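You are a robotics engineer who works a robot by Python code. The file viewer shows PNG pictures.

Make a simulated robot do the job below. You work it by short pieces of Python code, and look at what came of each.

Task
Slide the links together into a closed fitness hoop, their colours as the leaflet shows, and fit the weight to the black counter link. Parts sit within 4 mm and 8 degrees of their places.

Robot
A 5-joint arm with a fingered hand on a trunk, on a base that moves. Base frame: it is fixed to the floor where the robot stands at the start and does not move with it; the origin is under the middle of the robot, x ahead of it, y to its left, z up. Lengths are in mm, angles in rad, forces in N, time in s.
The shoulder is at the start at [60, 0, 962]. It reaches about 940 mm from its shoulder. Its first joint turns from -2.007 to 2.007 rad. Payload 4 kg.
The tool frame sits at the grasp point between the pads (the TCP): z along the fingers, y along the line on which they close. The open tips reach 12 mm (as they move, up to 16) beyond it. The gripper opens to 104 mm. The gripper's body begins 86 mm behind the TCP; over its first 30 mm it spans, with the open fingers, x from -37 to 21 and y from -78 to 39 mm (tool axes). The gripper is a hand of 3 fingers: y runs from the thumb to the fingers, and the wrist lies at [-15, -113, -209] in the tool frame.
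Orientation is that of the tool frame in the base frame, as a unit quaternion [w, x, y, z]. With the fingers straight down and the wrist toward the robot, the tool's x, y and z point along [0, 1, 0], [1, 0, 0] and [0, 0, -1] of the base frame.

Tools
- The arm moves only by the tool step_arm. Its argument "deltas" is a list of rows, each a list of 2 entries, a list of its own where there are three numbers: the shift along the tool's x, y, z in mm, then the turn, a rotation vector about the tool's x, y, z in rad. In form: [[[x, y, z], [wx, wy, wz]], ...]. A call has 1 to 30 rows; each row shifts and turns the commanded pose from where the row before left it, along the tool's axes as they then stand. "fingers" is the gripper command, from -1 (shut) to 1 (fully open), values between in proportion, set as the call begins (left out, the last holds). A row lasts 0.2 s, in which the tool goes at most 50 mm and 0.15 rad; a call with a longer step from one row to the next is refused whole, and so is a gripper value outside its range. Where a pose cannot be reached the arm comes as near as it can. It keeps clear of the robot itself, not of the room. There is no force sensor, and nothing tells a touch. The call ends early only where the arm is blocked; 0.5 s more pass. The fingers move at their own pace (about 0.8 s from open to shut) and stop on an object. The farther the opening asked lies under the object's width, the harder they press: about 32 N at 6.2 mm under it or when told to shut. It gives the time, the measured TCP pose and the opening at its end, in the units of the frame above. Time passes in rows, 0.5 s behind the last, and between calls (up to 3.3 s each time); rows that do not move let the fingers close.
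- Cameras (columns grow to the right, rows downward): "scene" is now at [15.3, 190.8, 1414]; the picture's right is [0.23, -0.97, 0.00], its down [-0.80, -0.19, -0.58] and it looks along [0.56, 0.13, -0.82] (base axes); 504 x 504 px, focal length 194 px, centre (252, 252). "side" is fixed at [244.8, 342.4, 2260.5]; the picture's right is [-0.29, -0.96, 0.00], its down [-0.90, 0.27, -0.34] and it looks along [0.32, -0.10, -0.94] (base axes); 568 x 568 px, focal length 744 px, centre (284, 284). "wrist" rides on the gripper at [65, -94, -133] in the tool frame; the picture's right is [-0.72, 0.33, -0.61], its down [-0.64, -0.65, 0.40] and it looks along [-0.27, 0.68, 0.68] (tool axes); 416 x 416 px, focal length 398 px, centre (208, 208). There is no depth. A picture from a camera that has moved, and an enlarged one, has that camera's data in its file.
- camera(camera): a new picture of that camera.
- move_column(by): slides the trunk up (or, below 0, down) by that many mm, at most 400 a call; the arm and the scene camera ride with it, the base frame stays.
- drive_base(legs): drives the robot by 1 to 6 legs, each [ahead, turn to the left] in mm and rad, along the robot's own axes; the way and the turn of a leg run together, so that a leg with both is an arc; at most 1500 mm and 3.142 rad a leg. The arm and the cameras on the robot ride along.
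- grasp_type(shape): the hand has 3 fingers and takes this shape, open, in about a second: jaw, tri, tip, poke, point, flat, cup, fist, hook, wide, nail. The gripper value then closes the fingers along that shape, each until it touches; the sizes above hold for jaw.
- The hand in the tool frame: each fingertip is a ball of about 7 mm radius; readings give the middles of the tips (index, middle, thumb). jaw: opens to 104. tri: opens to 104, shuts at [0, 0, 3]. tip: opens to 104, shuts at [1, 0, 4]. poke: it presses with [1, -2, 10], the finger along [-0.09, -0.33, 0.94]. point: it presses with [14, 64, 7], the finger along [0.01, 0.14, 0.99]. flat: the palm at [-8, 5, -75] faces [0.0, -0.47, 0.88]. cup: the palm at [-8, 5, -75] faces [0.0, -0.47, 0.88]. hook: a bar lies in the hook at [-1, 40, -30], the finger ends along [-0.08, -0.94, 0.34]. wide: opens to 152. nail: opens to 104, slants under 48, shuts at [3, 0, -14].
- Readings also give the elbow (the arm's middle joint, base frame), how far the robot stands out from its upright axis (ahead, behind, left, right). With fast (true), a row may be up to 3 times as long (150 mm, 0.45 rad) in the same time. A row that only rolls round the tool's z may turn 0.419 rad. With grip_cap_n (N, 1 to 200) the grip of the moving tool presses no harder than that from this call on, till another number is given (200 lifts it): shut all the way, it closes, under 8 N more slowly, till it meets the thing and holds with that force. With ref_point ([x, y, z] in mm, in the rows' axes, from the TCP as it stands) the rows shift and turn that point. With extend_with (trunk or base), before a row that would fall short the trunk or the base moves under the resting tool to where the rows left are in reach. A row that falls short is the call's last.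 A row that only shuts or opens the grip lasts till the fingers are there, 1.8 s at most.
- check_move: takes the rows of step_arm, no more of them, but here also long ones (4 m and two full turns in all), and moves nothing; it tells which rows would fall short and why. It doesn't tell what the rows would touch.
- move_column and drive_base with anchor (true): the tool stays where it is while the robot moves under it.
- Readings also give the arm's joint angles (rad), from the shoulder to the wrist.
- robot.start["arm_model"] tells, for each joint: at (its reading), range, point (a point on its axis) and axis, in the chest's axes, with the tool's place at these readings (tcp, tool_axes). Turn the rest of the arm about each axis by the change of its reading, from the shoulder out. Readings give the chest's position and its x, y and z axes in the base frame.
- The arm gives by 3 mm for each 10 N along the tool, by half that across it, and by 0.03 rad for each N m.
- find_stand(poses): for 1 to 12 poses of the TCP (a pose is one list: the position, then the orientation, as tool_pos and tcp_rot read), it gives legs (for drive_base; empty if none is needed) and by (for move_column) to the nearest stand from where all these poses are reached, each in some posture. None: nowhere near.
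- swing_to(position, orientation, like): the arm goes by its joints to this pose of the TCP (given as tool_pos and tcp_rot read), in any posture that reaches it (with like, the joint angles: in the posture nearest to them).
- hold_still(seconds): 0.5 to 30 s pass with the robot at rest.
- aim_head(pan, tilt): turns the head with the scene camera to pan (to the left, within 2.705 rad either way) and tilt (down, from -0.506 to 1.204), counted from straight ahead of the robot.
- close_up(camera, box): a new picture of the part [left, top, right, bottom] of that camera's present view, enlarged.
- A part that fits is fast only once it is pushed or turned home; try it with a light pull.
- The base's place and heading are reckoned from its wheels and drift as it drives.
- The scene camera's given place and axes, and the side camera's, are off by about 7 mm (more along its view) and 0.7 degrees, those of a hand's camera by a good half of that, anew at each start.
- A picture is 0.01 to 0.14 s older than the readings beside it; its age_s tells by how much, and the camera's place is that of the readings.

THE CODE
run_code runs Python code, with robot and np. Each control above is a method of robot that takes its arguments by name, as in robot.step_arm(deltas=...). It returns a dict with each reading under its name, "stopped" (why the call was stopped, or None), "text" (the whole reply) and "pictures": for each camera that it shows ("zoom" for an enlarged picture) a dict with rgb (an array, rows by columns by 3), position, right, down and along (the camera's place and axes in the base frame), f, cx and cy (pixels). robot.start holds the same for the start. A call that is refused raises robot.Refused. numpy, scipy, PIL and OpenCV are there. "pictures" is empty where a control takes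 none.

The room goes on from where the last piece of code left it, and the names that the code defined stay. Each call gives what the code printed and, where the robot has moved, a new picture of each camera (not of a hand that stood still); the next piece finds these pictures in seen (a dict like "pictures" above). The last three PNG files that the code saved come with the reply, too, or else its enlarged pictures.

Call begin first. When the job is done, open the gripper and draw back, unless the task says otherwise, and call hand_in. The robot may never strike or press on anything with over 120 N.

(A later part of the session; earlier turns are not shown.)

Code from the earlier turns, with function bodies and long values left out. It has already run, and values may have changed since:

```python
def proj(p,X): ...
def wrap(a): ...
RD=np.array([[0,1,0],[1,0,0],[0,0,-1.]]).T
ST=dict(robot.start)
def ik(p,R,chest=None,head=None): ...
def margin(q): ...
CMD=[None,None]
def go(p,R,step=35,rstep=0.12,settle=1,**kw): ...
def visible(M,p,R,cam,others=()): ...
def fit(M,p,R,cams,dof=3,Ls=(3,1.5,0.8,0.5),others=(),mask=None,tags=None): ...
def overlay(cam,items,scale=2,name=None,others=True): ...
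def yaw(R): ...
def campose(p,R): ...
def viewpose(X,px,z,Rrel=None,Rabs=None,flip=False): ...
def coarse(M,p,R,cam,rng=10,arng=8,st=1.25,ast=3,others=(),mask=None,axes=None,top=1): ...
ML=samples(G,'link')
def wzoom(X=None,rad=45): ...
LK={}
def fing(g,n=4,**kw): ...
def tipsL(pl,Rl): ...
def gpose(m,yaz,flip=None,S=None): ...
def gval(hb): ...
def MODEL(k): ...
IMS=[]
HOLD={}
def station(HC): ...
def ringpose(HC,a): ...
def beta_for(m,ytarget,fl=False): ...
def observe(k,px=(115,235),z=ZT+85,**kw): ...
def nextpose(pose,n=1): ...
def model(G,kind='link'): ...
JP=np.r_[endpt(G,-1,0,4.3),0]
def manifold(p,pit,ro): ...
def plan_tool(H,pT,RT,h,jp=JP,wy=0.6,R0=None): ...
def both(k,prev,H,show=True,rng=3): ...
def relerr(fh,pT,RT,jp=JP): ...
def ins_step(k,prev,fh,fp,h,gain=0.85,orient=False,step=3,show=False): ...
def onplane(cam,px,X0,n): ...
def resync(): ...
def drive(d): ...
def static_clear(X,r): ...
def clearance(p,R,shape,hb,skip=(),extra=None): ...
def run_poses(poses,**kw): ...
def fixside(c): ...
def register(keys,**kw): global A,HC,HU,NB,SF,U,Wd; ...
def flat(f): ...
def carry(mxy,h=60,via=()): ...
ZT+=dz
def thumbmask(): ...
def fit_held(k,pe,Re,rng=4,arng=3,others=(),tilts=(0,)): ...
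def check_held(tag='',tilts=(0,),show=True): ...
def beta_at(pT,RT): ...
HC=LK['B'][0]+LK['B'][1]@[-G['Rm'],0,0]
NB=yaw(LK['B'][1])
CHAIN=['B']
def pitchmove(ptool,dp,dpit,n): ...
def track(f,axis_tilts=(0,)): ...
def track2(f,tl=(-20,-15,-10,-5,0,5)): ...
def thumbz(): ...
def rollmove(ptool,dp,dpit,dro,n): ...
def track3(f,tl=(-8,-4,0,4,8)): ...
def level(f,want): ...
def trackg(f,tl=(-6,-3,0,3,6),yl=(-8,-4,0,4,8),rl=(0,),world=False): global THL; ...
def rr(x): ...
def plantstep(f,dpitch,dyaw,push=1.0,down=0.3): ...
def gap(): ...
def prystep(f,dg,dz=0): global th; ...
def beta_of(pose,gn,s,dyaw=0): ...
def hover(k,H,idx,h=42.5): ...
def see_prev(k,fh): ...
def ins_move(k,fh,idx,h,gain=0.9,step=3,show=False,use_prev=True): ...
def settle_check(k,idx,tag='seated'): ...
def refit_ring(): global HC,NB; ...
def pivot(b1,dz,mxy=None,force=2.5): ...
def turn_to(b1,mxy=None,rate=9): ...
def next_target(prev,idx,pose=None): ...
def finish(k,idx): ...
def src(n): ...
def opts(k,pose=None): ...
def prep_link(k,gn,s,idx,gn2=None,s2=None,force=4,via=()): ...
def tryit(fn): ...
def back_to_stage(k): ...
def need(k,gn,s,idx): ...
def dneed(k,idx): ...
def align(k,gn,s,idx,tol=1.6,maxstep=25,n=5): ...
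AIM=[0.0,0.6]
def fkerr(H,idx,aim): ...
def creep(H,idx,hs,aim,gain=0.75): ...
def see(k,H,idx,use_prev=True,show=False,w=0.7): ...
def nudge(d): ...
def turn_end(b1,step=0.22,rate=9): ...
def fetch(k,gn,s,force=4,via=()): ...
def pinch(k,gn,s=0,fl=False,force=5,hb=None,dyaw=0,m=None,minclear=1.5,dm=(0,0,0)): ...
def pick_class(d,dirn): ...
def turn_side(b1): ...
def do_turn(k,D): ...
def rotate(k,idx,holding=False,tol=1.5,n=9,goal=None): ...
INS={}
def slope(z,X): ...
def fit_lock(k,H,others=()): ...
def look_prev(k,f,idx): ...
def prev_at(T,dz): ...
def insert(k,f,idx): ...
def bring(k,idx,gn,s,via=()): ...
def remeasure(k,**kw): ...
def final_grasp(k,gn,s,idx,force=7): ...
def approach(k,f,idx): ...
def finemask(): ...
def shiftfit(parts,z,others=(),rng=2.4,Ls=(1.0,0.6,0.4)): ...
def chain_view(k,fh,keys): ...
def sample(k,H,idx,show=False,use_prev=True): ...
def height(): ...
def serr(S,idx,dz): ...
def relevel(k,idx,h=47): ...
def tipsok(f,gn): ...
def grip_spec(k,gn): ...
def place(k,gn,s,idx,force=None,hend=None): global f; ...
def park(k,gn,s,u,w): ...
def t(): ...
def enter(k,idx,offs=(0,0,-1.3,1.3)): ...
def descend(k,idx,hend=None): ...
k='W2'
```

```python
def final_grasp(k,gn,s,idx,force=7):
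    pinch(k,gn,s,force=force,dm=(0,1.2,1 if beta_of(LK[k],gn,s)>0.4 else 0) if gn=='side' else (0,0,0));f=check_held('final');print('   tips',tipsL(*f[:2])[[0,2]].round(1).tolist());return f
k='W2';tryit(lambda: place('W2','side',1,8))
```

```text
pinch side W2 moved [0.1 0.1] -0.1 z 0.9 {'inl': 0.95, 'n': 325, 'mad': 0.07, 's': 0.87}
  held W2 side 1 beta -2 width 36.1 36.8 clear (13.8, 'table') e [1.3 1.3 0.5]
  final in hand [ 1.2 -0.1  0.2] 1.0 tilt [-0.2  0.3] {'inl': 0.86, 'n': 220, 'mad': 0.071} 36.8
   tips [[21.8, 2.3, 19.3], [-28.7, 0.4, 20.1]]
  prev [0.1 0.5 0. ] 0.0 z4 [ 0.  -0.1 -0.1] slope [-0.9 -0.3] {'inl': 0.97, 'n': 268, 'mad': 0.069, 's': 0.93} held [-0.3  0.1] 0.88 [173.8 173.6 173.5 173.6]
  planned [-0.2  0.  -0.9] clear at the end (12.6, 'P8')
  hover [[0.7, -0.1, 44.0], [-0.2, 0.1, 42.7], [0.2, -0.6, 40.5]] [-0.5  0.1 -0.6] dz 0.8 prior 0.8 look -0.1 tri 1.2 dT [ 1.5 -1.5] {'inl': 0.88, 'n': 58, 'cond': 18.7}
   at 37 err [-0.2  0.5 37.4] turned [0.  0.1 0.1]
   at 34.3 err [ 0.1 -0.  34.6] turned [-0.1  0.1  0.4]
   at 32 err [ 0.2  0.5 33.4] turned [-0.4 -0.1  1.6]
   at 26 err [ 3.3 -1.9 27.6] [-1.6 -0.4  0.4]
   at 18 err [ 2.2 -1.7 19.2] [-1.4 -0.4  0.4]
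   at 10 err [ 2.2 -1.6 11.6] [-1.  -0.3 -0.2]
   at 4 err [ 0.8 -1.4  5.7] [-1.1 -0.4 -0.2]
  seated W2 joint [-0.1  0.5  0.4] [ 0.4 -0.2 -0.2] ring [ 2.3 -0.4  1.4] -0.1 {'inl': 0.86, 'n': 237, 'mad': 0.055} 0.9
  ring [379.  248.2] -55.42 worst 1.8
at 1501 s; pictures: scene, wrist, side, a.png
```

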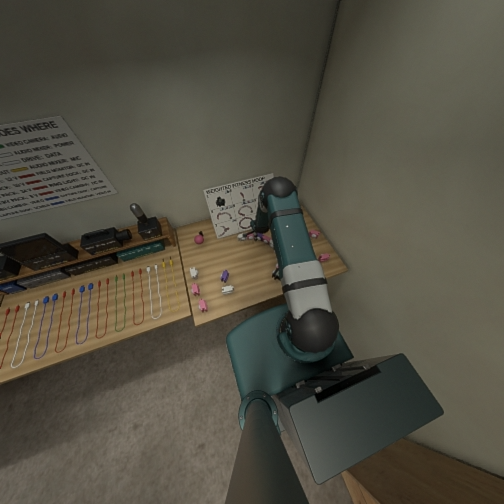

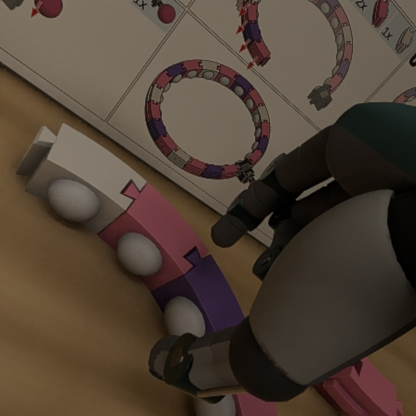

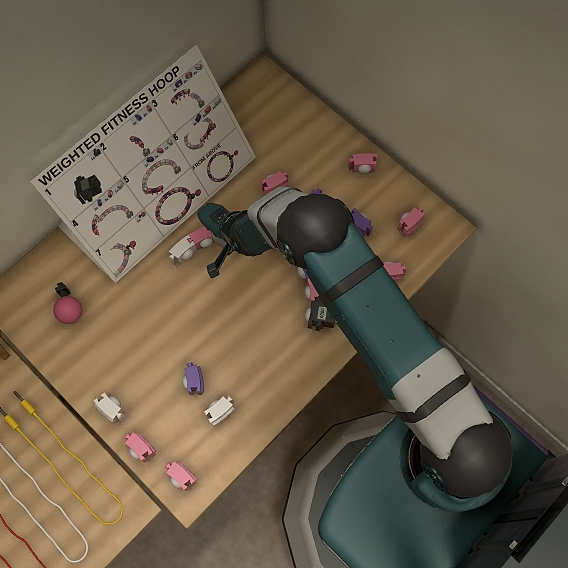

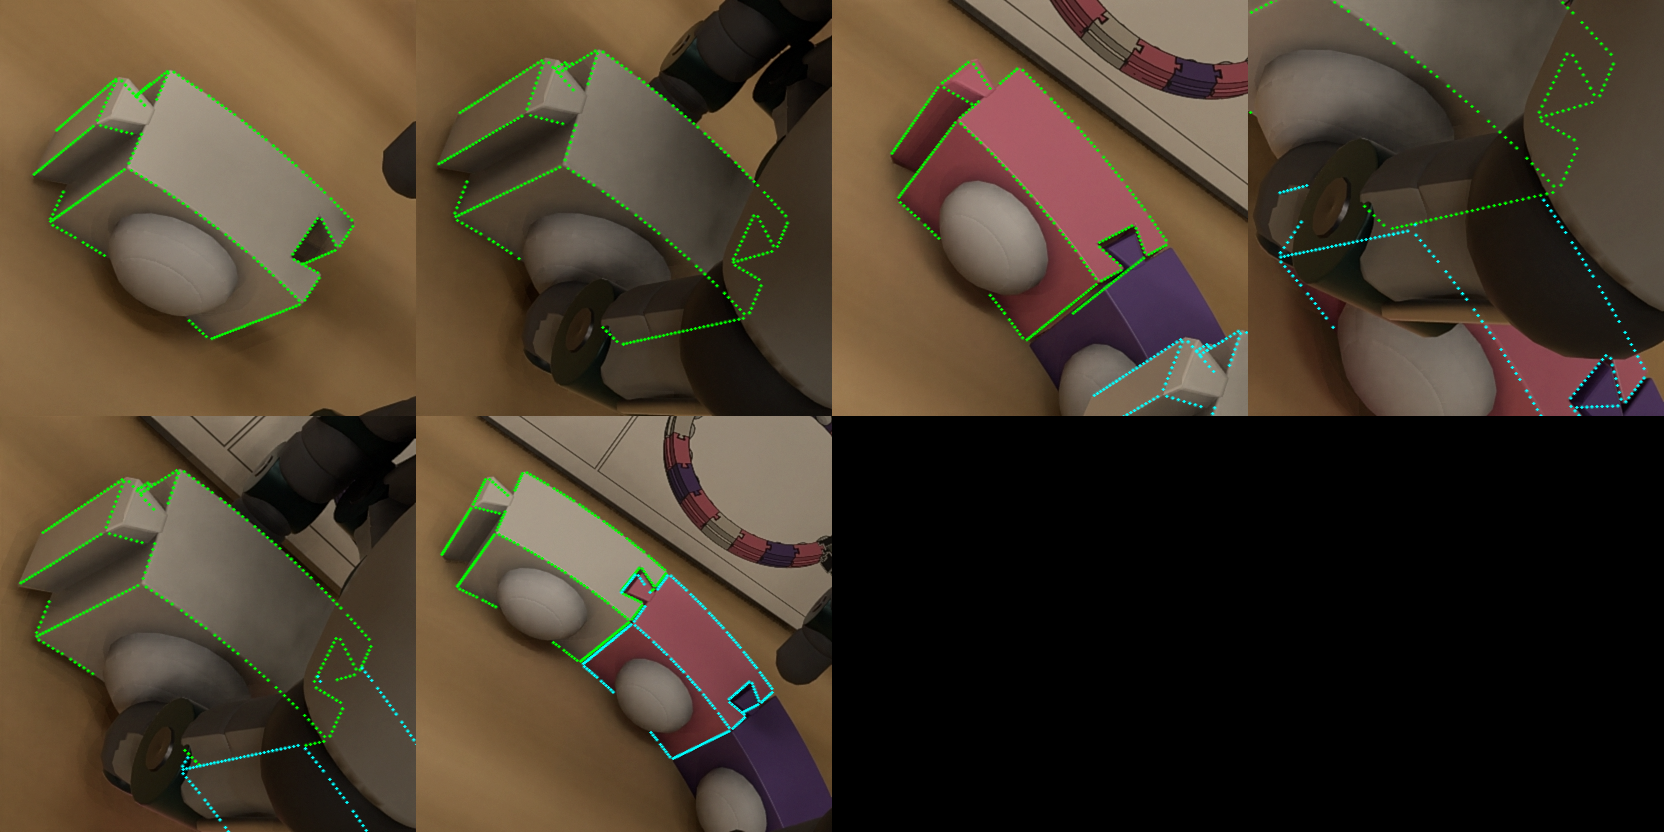

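```python
k='P5';print(opts(k),dneed(k,9))
def t():
    bring('P5',9,'side',1);IMS.clear();place('P5','side',1,9)
tryit(t)
```

```text
[('side', 1, 2, 1.03, (13.0, 'table'))] -19.550069082415167
  pinch side P5 moved [ 3.1 -1.7] 0.3 z 1.8 {'inl': 0.94, 'n': 307, 'mad': 0.048, 's': 0.86}
  held P5 side 1 beta 2 width 38.7 37.5 clear (13.0, 'table') e [2.2 0.7 1.5]
  picked in hand [ 1.2 -0.4  0.4] 0.2 tilt [-0.2 -0.3] {'inl': 0.86, 'n': 220, 'mad': 0.093} 37.5
     tips [[23.3, -0.0, 22.5], [-29.9, 0.7, 23.4]]
  carried in hand [ 0.3 -0.1 -0.4] -0.5 tilt [-1.2 -0.3] {'inl': 0.94, 'n': 222, 'mad': 0.083} 37.4
 rotate P5 delta 175.8 to go 19.7
   turn side 1 beta 2 -> -12
  turn in hand [-0.3  0.3 -0.4] 0.5 tilt [ 0. -0.] {'inl': 0.85, 'n': 219, 'mad': 0.096} 36.1
     beta -12 tips [[23.2, -0.3, 23.1], [-29.5, 1.1, 23.6]]
  released P5 moved [-0.3  0.3] 0.2 z 1.3 {'inl': 0.89, 'n': 283, 'mad': 0.09, 's': 0.72}
 rotate P5 delta -164.0 to go -0.5
  pinch side P5 moved [ 0.9 -0.1] -0.1 z 0.7 {'inl': 0.89, 'n': 324, 'mad': 0.074, 's': 0.86}
  held P5 side 1 beta -12 width 35.6 33.8 clear (14.3, 'table') e [-0.9  2.  -0.8]
  final in hand [1.4 0.2 0.2] -0.2 tilt [-0.   0.6] {'inl': 0.85, 'n': 212, 'mad': 0.091} 33.8
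   tips [[21.2, 1.3, 20.8], [-28.9, 1.7, 20.5]]
  prev [ 0.7 -0.1  0. ] -0.3 z4 [0.8 1.  1.1] slope [-0.96 -0.11] {'inl': 0.93, 'n': 269, 'mad': 0.082, 's': 0.91} held [-0.6  0.5] 0.87 [174.3 174.  173.9 174. ]
  planned [-0.1  0.  -0.6] clear at the end (15.7, 'table')
  hover [[0.5, 0.3, 44.0], [-0.7, 1.4, 41.8], [-0.7, 1.4, 41.8]] [ 0.5  0.  -1.5] dz 1.2 prior 0.9 look 1.0 tri 1.7 dT [ 0.4 -1.5] {'inl': 0.91, 'n': 106, 'cond': 43.4}
   at 37 err [ 0.5  1.5 37.8] turned [-0.  -0.1 -0.8]
   at 34.3 err [ 0.5  0.2 34. ] turned [-1.  -0.3  0.5]
   at 32 err [-0.2 -0.1 32.1] turned [-0.7 -0.3  0.3]
   at 26 err [ 0.4 -0.8 25.1] [ 0.  -0.3 -0.7]
   at 18 err [ 1.7 -1.3 19. ] [-0.  -0.   0.4]
   at 10 err [ 1.  -1.4 10.6] [-0.5  0.4  1.1]
   at 4 err [ 0.6 -1.1  4.2] [-0.3  0.3 -0.3]
  seated P5 joint [ 0.5 -0.2 -0.5] [-0.2 -0.1  0.1] ring [ 2.5 -2.1  0.6] -0.0 {'inl': 0.89, 'n': 282, 'mad': 0.06} 0.94
  ring [379. 249.] -55.67 worst 2.0
at 1552 s; pictures: scene, wrist, side, a.png
```

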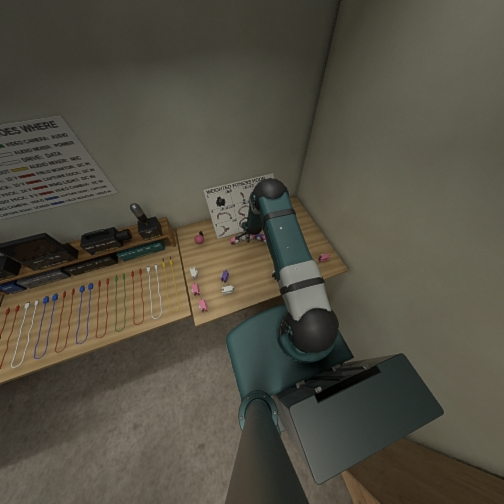

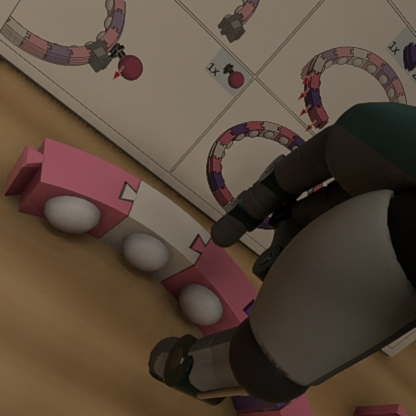

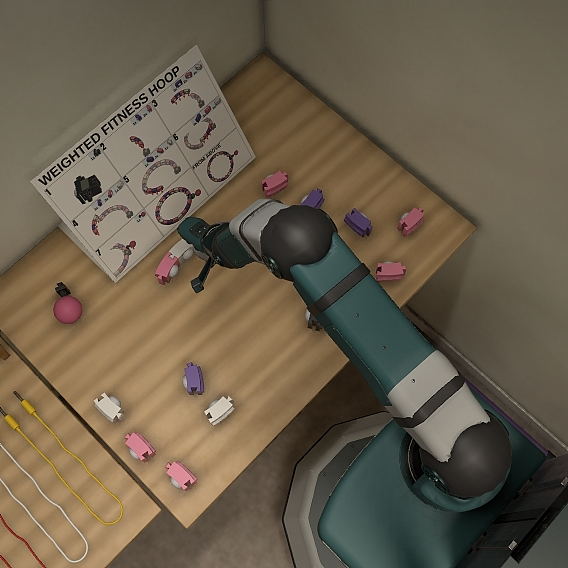

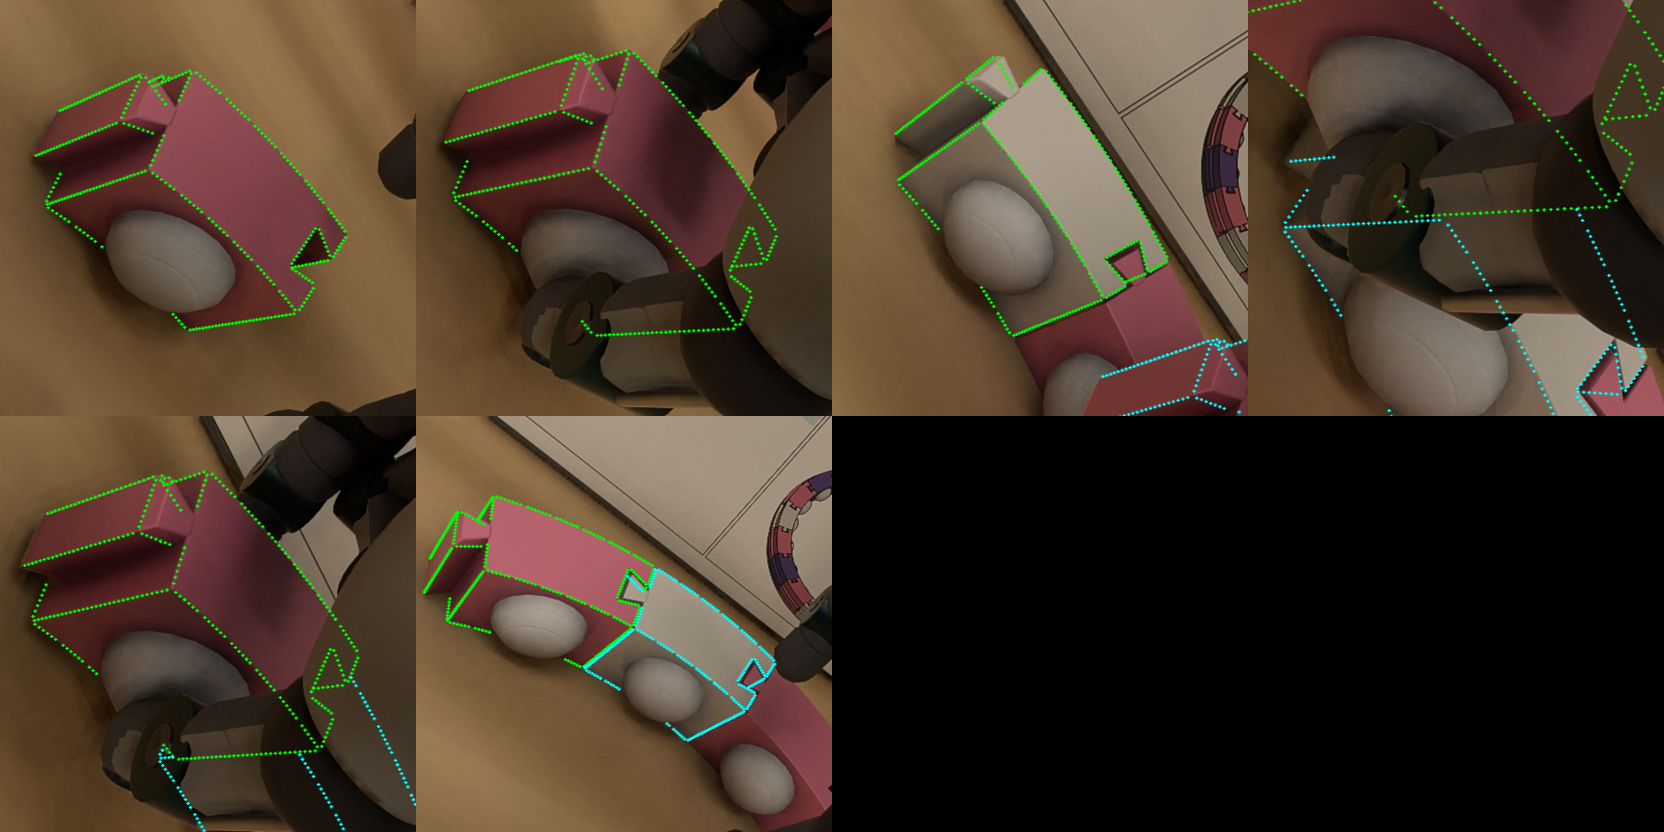

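```python
import io,contextlib
def quiet(fn,keep=(' rotate','FAILED','  pinch','   turn')):
    b=io.StringIO()
    try:
        with contextlib.redirect_stdout(b): fn()
    except Exception:
        print(b.getvalue()[-2500:]);raise
    print('\n'.join(l[:110] for l in b.getvalue().splitlines() if l.startswith(keep)))
k='V3';print(opts(k),dneed(k,10));tryit(lambda: quiet(lambda: bring('V3',10,'side',0)))
```

```text
[('side', 0, -31, 0.55, (13.1, 'table')), ('endO', 0, 40, 0.53, (8.6, 'W3'))] -172.8809030683539
  pinch side V3 moved [1.3 1.7] -0.1 z 0.7 {'inl': 0.95, 'n': 463, 'mad': 0.071, 's': 0.87}
 rotate V3 delta 36.0 to go 172.9
   turn side 0 beta -31 -> -48
 rotate V3 delta 46.8 to go 162.1
  pinch endO V3 moved [-0.9 -0.3] 0.4 z 0.6 {'inl': 0.95, 'n': 394, 'mad': 0.062, 's': 0.84}
   turn endO 0 beta 26 -> -49
 rotate V3 delta 131.3 to go 77.6
  pinch endI V3 moved [0.2 0.8] 0.0 z 0.6 {'inl': 0.93, 'n': 389, 'mad': 0.109, 's': 0.83}
   turn endI 0 beta -27 -> -47
 rotate V3 delta 143.2 to go 65.7
  pinch side V3 moved [-0.3  0.3] -0.1 z 0.4 {'inl': 0.98, 'n': 331, 'mad': 0.049, 's': 0.92}
   turn side 1 beta 29 -> -23
 rotate V3 delta -154.2 to go 3.1
  pinch side V3 moved [ 0.2 -0.4] 0.0 z 0.1 {'inl': 0.94, 'n': 325, 'mad': 0.085, 's': 0.81}
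   turn side 1 beta -21 -> -24
 rotate V3 delta -149.9 to go -1.2
at 1640 s; pictures: scene, wrist, side, a.png
```

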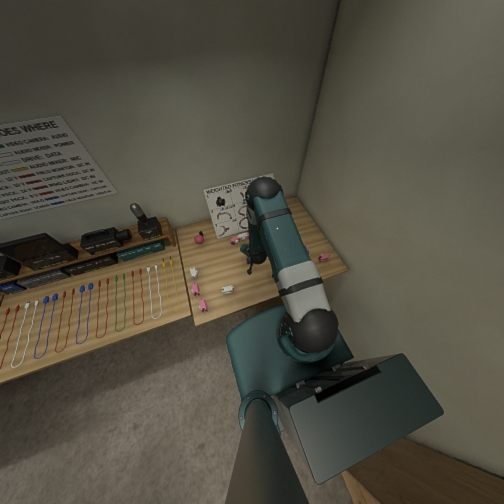

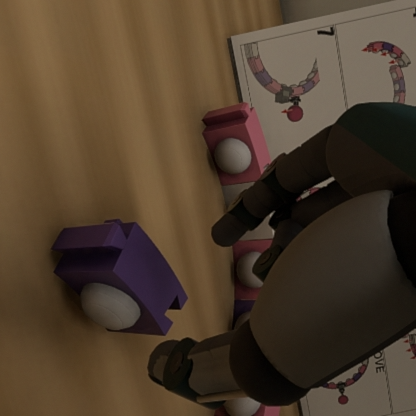

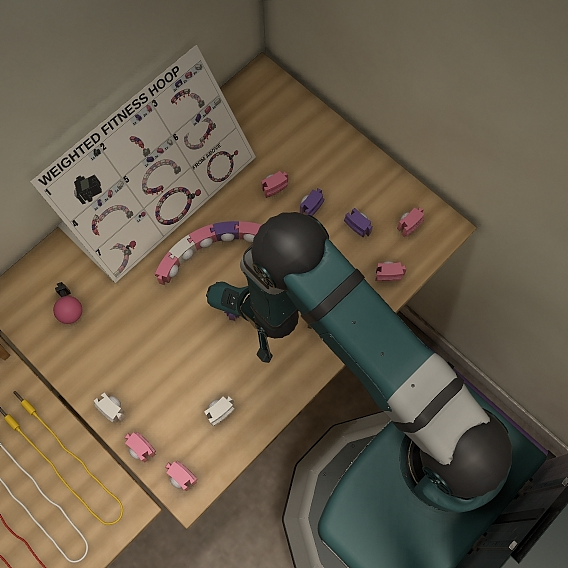

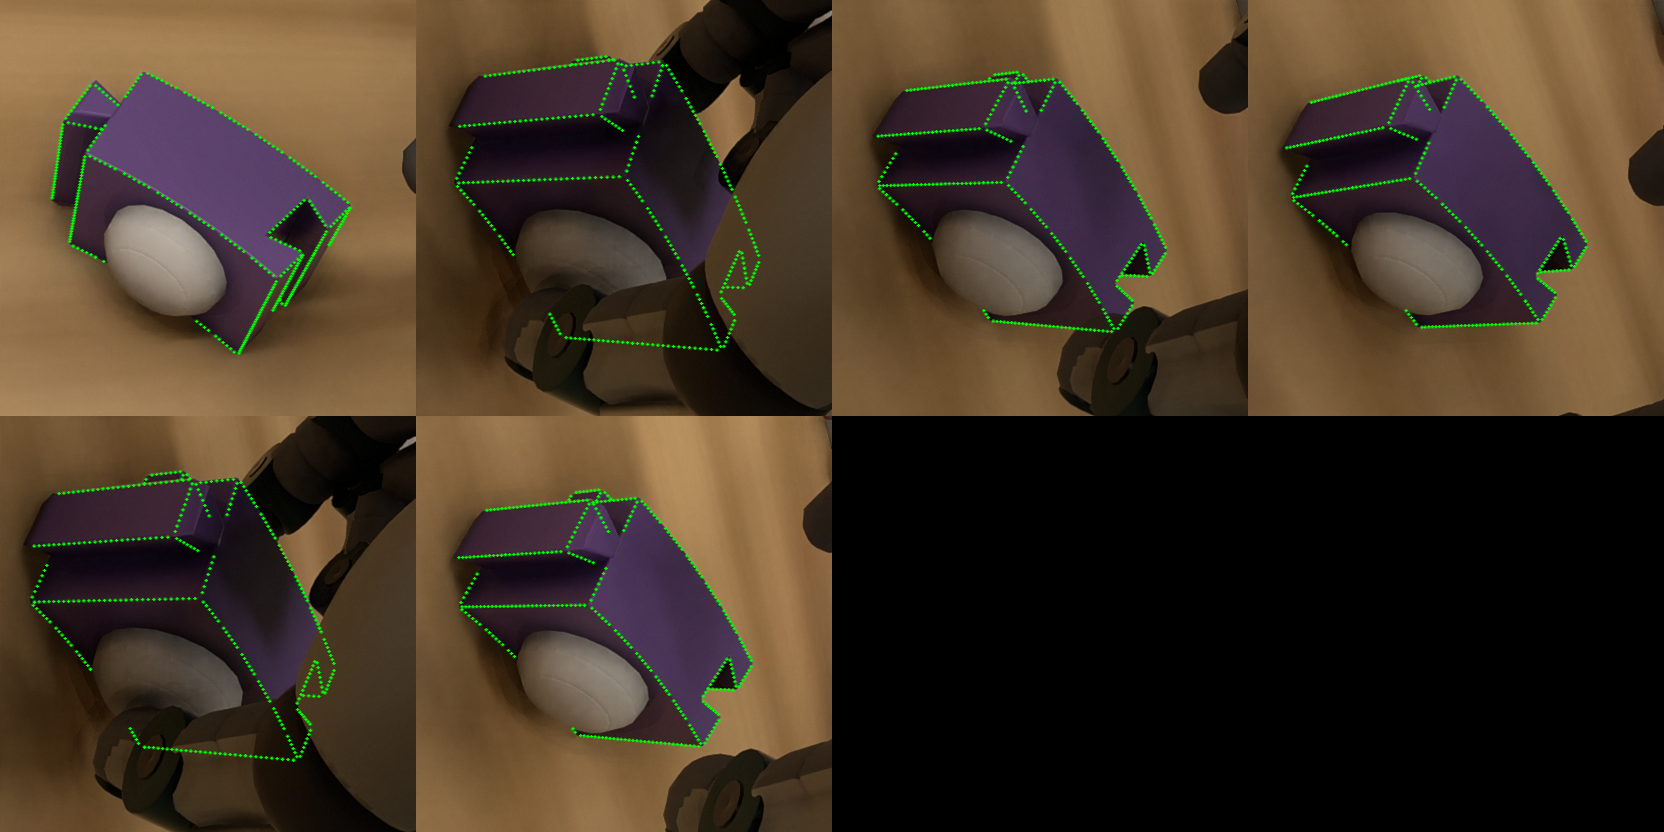

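```python
k='V3';tryit(lambda: place('V3','side',1,10))
```

```text
pinch side V3 moved [0.5 0.1] 0.1 z 0.5 {'inl': 0.93, 'n': 326, 'mad': 0.08, 's': 0.86}
  held V3 side 1 beta -25 width 36.8 36.6 clear (13.8, 'table') e [-0.5  1.2  0.6]
  final in hand [1.7 0.5 0.6] -1.1 tilt [-0.3  0.3] {'inl': 0.95, 'n': 219, 'mad': 0.081} 36.6
   tips [[21.6, 1.2, 19.4], [-29.7, 0.6, 20.1]]
  prev [-0.5  0.6  0. ] -0.4 z4 [-0.   1.7  1.4] slope [-1.11  0.1 ] {'inl': 0.78, 'n': 314, 'mad': 0.095, 's': 0.91} held [-0.8  0.4] 0.94 [173.8 173.5 173.4 173.5]
  planned [-0.1  0.  -0.7] clear at the end (15.0, 'table')
  hover [[0.3, 0.9, 44.6], [0.8, 0.2, 43.2], [0.6, 1.0, 42.8]] [-0.1 -0.1 -0.3] dz 1.0 prior 0.4 look 1.0 tri 1.7 dT [ 0.7 -1.7] {'inl': 0.85, 'n': 165, 'cond': 55.2}
   at 37 err [-0.7 -0.2 37.6] turned [-0.5  0.3 -0.3]
   at 34.3 err [-0.2 -0.7 34.7] turned [-0.1  0.4 -0.1]
   at 32 err [-0.5 -0.2 32.2] turned [-0.4  0.3 -0.4]
   at 26 err [ 0.1 -1.  25.6] [-0.4  0.3 -0.2]
   at 18 err [-0.6 -0.5 17.3] [-0.3  0.2 -0.2]
   at 10 err [ 0.5 -1.1  9.7] [-0.3  0.2 -0.2]
   at 4 err [ 0.4 -1.   4.6] [-0.4  0.1 -0.2]
  seated V3 joint [ 0.5 -1.3 -1.4] [-0.6 -0.  -0.5] ring [ 0.  -0.7  1.8] -0.0 {'inl': 0.75, 'n': 297, 'mad': 0.095} 0.77
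  ring [379.1 248.7] -55.59 worst 2.0
at 1668 s; pictures: scene, wrist, side, a.png
```

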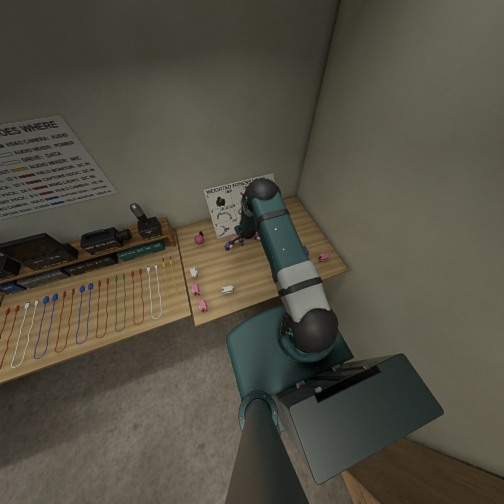

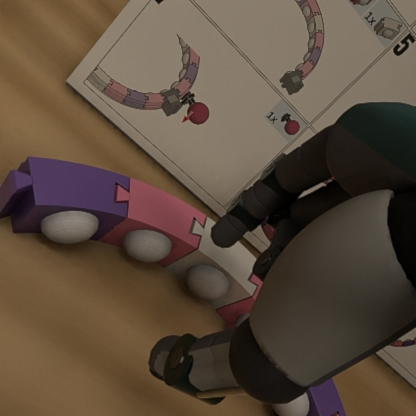

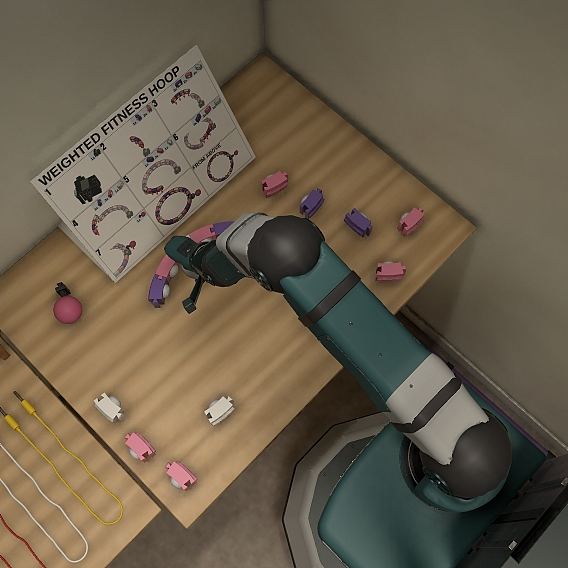

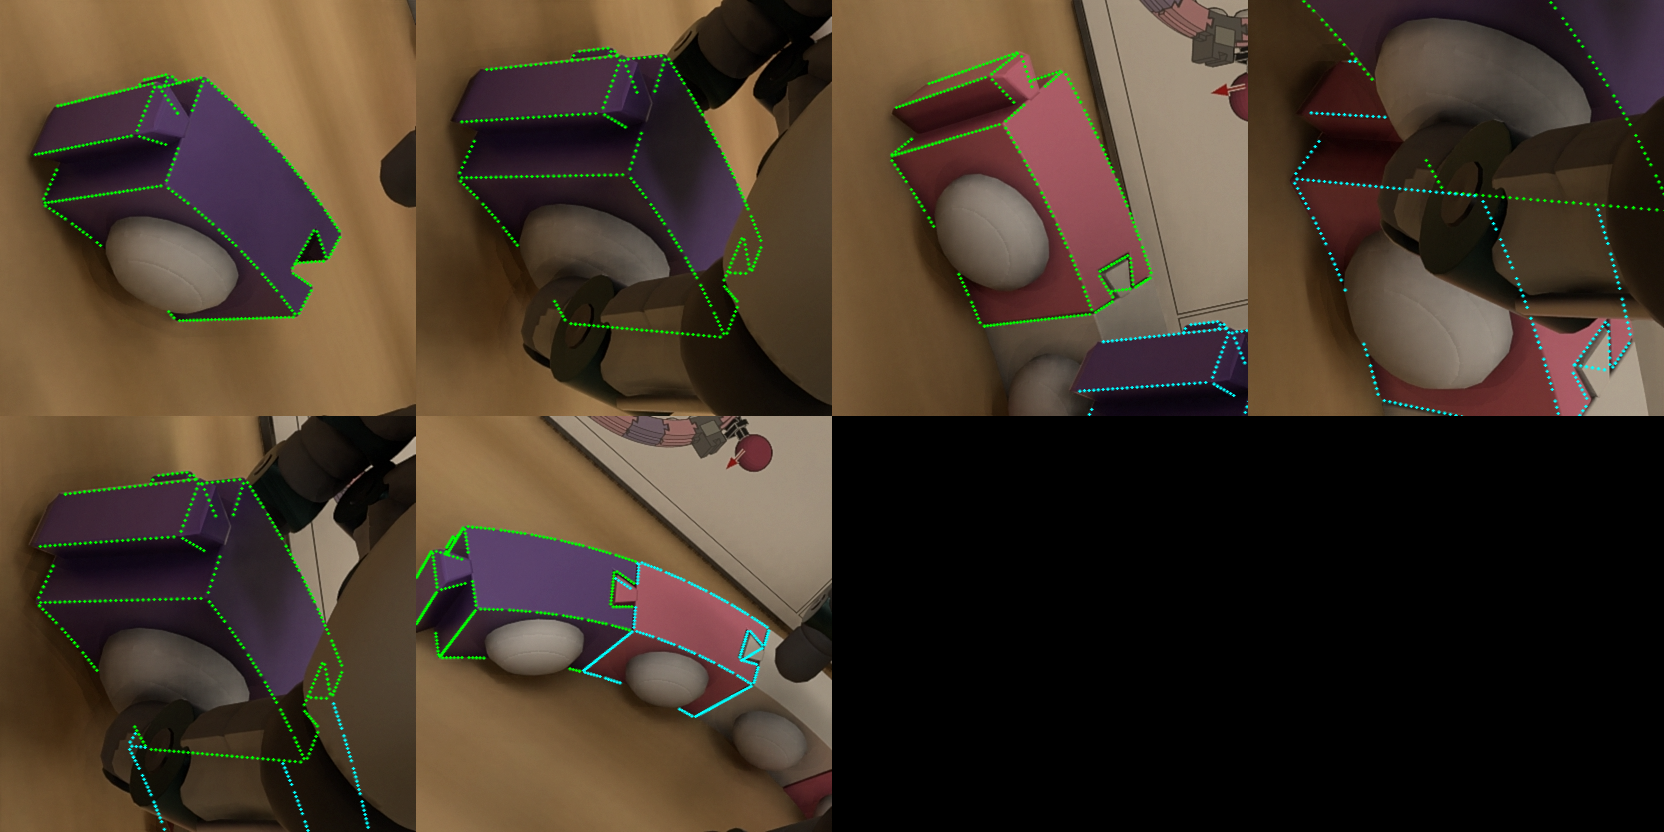

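```python
def settle_check(k,idx,tag='seated'):
    prev=CHAIN[-1];pT,RT=next_target(prev,idx);LK[k]=(pT,RT)
    X=pT*0.6+LK[prev][0]*0.4+[0,0,19];pv,Rv=viewpose(X,(128,205),ZT+100,RD);go(np.r_[CMD[0][:2],pv[2]],CMD[1],step=20,settle=0);go(pv,Rv,step=35)
    z=wzoom(X,72);best=None;oth=[(MODEL(prev),*LK[prev])]
    for h in (0,4,8,12,16):
        c=coarse(ML,pT+[0,0,h],RT,z,rng=3,arng=4,st=1,ast=2,mask=z['mask'],others=oth)
        if best is None or c[0]>best[0]: best=c
    f=fit(ML,best[1],best[2],[z],dof=6,Ls=(1.5,0.8,0.5),mask=z['mask'],others=oth)
    oth2=[(ML,*f[:2])]+[(MODEL(j),*LK[j]) for j in CHAIN[-2:-1]]
    c=coarse(MODEL(prev),*LK[prev],z,rng=3,arng=4,st=1,ast=2,mask=z['mask'],others=oth2);fp=fit(MODEL(prev),c[1],c[2],[z],dof=4,Ls=(1.5,0.8,0.5),mask=z['mask'],others=oth2)
    IMS.append(overlay(z,[(ML,*f[:2]),(MODEL(prev),*fp[:2])],1));IMS.append(z['rgb']);e,er=relerr(f,*nextpose(fp[:2]));pi_,Ri=ringpose(HC,NB+idx*np.radians(18))
    print(' ',tag,k,'joint',e.round(1),er.round(1),'ring',(Ri.T@(f[0]-pi_)).round(1),round(np.degrees(wrap(yaw(f[1])-yaw(Ri))),1),f[2],fp[2]['inl'])
    LK[prev]=flat(fp);LK[k]=flat(f);return f,e,er
def finish(k,idx):
    fing(gval(HOLD['hb']-1),n=6);go(CMD[0]+[0,0,20],CMD[1],step=7,settle=0)
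    f,e,er=settle_check(k,idx)
    if abs(e[2])>2 or abs(er[:2]).max()>2.5: raise RuntimeError('not seated')
    CHAIN.append(k);refit_ring()
k='P9';print(opts(k),dneed(k,11));tryit(lambda: quiet(lambda: bring('P9',11,'endO',0)))
```

```text
[('endO', 0, 20, 0.71, (9.8, 'W4')), ('endI', 0, 41, 0.7, (8.2, 'W4'))] -169.5728686767579
  pinch endO P9 moved [ 2.8 -0.4] 0.3 z -0.0 {'inl': 0.91, 'n': 380, 'mad': 0.078, 's': 0.88}
 rotate P9 delta 54.0 to go 168.5
   turn endO 0 beta 20 -> -49
 rotate P9 delta 132.0 to go 90.5
  pinch endI P9 moved [-0.3 -0.1] 0.2 z 0.3 {'inl': 0.95, 'n': 384, 'mad': 0.093, 's': 0.84}
   turn endI 0 beta -28 -> -48
 rotate P9 delta 143.4 to go 79.0
  pinch side P9 moved [-0.7 -0.2] 0.0 z 0.3 {'inl': 0.96, 'n': 301, 'mad': 0.057, 's': 0.9}
   turn side 1 beta 29 -> -39
 rotate P9 delta -140.9 to go 3.3
  pinch side P9 moved [0.5 0.6] 0.1 z 0.6 {'inl': 0.91, 'n': 336, 'mad': 0.079, 's': 0.81}
   turn side 1 beta -35 -> -40
 rotate P9 delta -137.4 to go -0.2
at 1748 s; pictures: scene, wrist, side, a.png
```

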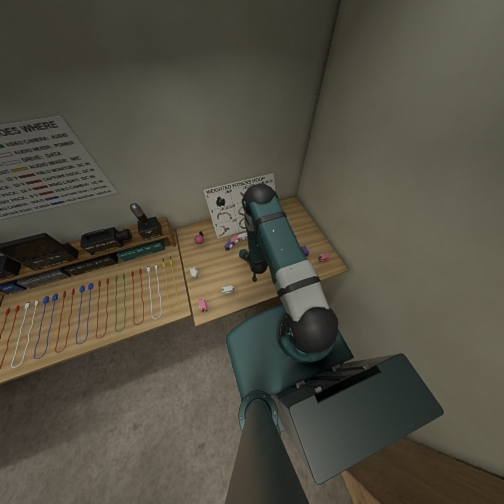

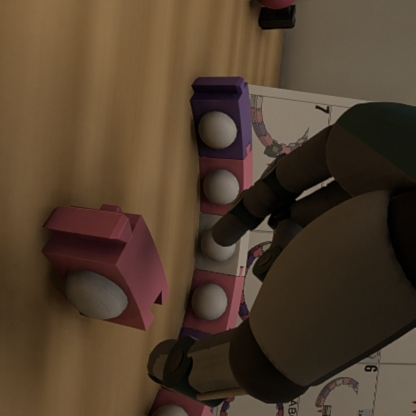

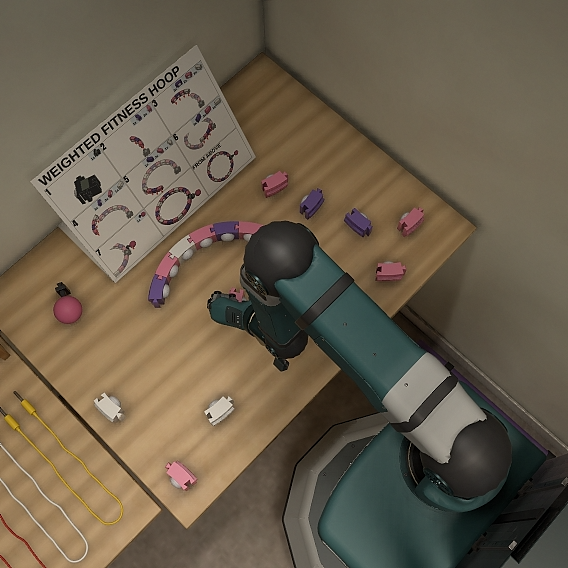

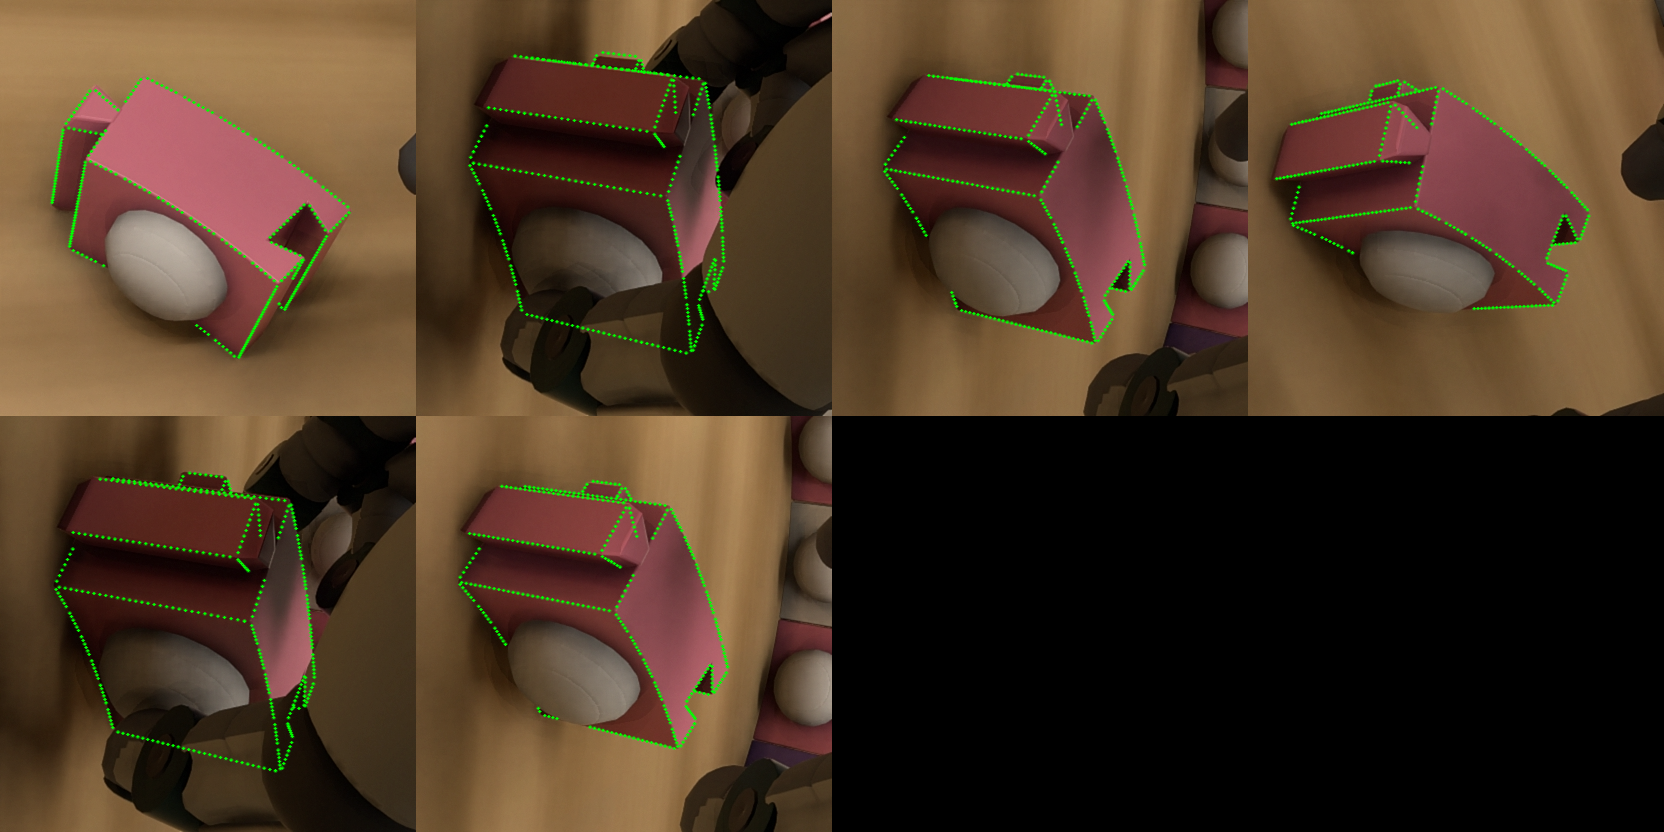

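```python
k='P9';tryit(lambda: place('P9','side',1,11))
```

```text
pinch side P9 moved [ 0.2 -1.2] 0.2 z 0.8 {'inl': 0.9, 'n': 337, 'mad': 0.09, 's': 0.79}
  held P9 side 1 beta -40 width 36.8 35.7 clear (13.6, 'table') e [-0.6  1.9 -0.2]
  final in hand [ 1.4 -0.3  0.9] -1.5 tilt [-0.3  0.7] {'inl': 0.91, 'n': 262, 'mad': 0.06} 35.7
   tips [[21.8, 0.2, 21.1], [-29.5, 0.5, 19.7]]
  prev [1.2 0.2 0. ] 0.5 z4 [ 0.5  0.4 -0. ] slope [-1.45  0.48] {'inl': 0.86, 'n': 276, 'mad': 0.107, 's': 0.88} held [-0.   0.3] 0.91 [174.  172.8 172.8 172.8]
  planned [-0.2  0.2 -2.3] clear at the end (15.6, 'table')
  hover [[-0.1, 0.6, 43.6], [0.1, 0.6, 42.8], [0.4, 0.3, 41.2]] [-0.4  0.2 -0.9] dz 0.9 prior 0.4 look 0.3 tri 1.7 dT [-0.1 -1.7] {'inl': 0.8, 'n': 204, 'cond': 62.1}
   at 37 err [ 0.2 -0.1 38.1] turned [-0.4 -0.2 -0. ]
   at 34.3 err [-0.2  0.  33.5] turned [-0.9  0.1  0.4]
   at 32 err [-0.1 -1.6 32.6] turned [-0.2  0.8  1. ]
   at 26 err [-0.4 -1.5 26.5] [-1.1  1.3  0.4]
   at 18 err [-0.5 -1.  17.7] [-0.5  0.5 -0.2]
   at 10 err [ 0.4 -0.   9.5] [-1.   0.4 -0.1]
   at 4 err [ 0.2 -0.6  5.1] [-1.5  0.2 -0.9]
  seated P9 joint [-0.1  0.8  0.5] [ 0.   0.1 -0.3] ring [ 0.2 -0.8  0.4] 0.1 {'inl': 0.91, 'n': 335, 'mad': 0.062} 0.97
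  ring [379.  248.9] -55.64 worst 2.0
at 1778 s; pictures: scene, wrist, side, a.png
```

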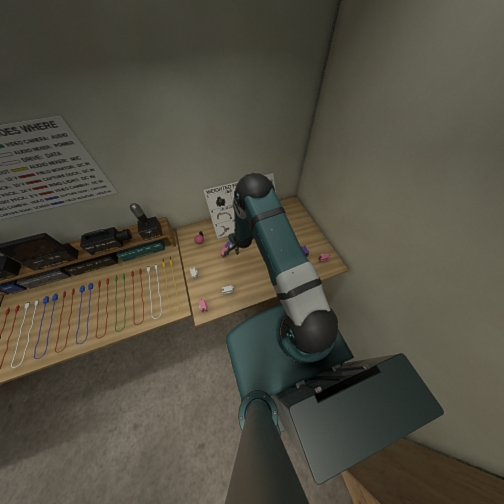

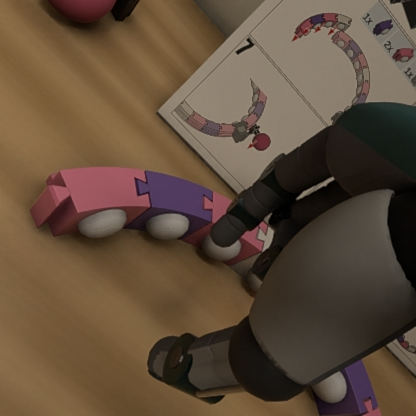

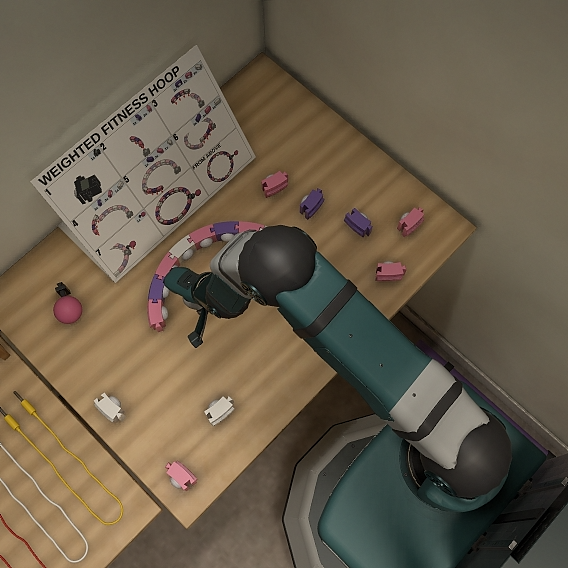

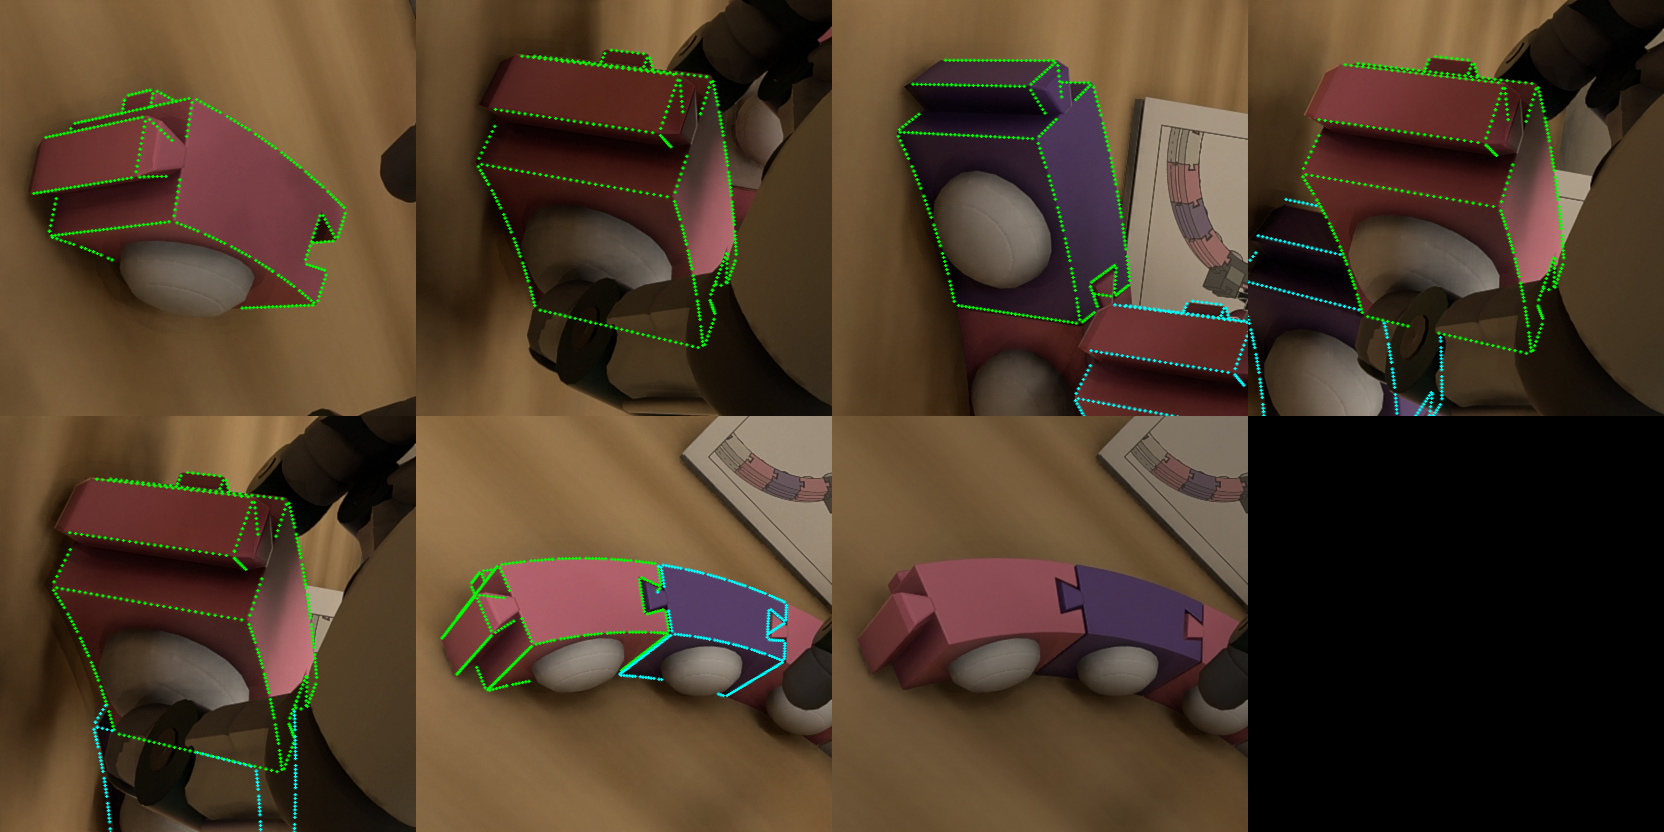

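```python
def predict(idx,gn,s,h=42):
    poses={i:ringpose(HC,NB+i*np.radians(18)) for i in range(idx+1)};pT,RT=poses[idx];m,a,hb,_=grip_spec('P',gn);g=gpose(pT+RT@m+[0,0,h],yaw(RT)+a+s*np.pi,False)
    if g is None: return None
    c=campose(g[0],g[1]);ft=ST['fingertips'];w=(36 if gn!='side' else 26);ST['fingertips']=[[0,w,4],ft[1],[-1.5,-w,3]];mk=finemask();ST['fingertips']=ft;out=[]
    for i in (idx-1,idx-2,idx-3):
        p,R=poses[i];v=visible(ML,p,R,c,[(ML,pT+[0,0,h],RT),(ML,*poses[i-1])]+([(ML,*poses[i+1])] if i<idx-1 else []));Y=ML['P'][v]@R.T+p;q=proj(c,Y);ok=(q.min(1)>2)&(q.max(1)<414);q=q[ok].astype(int);out.append(int((~mk[q[:,1],q[:,0]]).sum()))
    return round(np.degrees(g[2])),out,(slope(c,pT+RT@JP+[0,0,38])@RT[:2,:2]).round(2),round(margin(ik(g[0]-[0,0,30],g[1])),2)
for i in range(12,17): print(i,[(gn,predict(i,gn,1)) for gn in ('endO','endI')])
for i in range(16,20): print(i,predict(i,'side',0))
k='W4';print(opts(k),dneed(k,12));tryit(lambda: quiet(lambda: bring('W4',12,'endO',1)))
```

```text
12 [('endO', (18, [0, 0, 0], array([0.07, 0.66]), np.float64(0.82))), ('endI', (34, [27, 1, 0], array([-0.07,  0.66]), np.float64(0.75)))]
13 [('endO', (5, [50, 0, 0], array([0.24, 0.71]), np.float64(0.69))), ('endI', (17, [62, 82, 3], array([0.17, 0.63]), np.float64(0.65)))]
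14 [('endO', (-7, [144, 18, 0], array([0.44, 0.8 ]), np.float64(0.53))), ('endI', (3, [173, 129, 29], array([0.37, 0.64]), np.float64(0.53)))]
15 [('endO', (-22, [225, 70, 0], array([0.73, 0.98]), np.float64(0.37))), ('endI', (-10, [240, 179, 57], array([0.6 , 0.68]), np.float64(0.39)))]
16 [('endO', (-49, [367, 156, 49], array([1.8 , 1.88]), np.float64(0.3))), ('endI', (-28, [335, 221, 131], array([1.04, 0.84]), np.float64(0.27)))]
16 (44, [252, 219, 195], array([0.55, 0.41]), np.float64(0.36))
17 (15, [322, 196, 105], array([ 0.54, -0.04]), np.float64(0.24))
18 (-3, [359, 166, 58], array([ 0.59, -0.34]), np.float64(0.23))
19 (-23, [355, 187, 18], array([ 0.75, -0.74]), np.float64(0.25))
[('endO', 1, 14, 1.0, (23.5, 'table')), ('endI', 1, 28, 0.92, (23.6, 'table'))] 5.055668035696674
  pinch endO W4 moved [-2.2  0.7] 0.5 z 0.8 {'inl': 0.98, 'n': 345, 'mad': 0.058, 's': 0.86}
 rotate W4 delta -116.6 to go -6.4
   turn endO 1 beta 13 -> 18
 rotate W4 delta -122.5 to go -0.5
at 1799 s; pictures: scene, wrist, side, a.png
```

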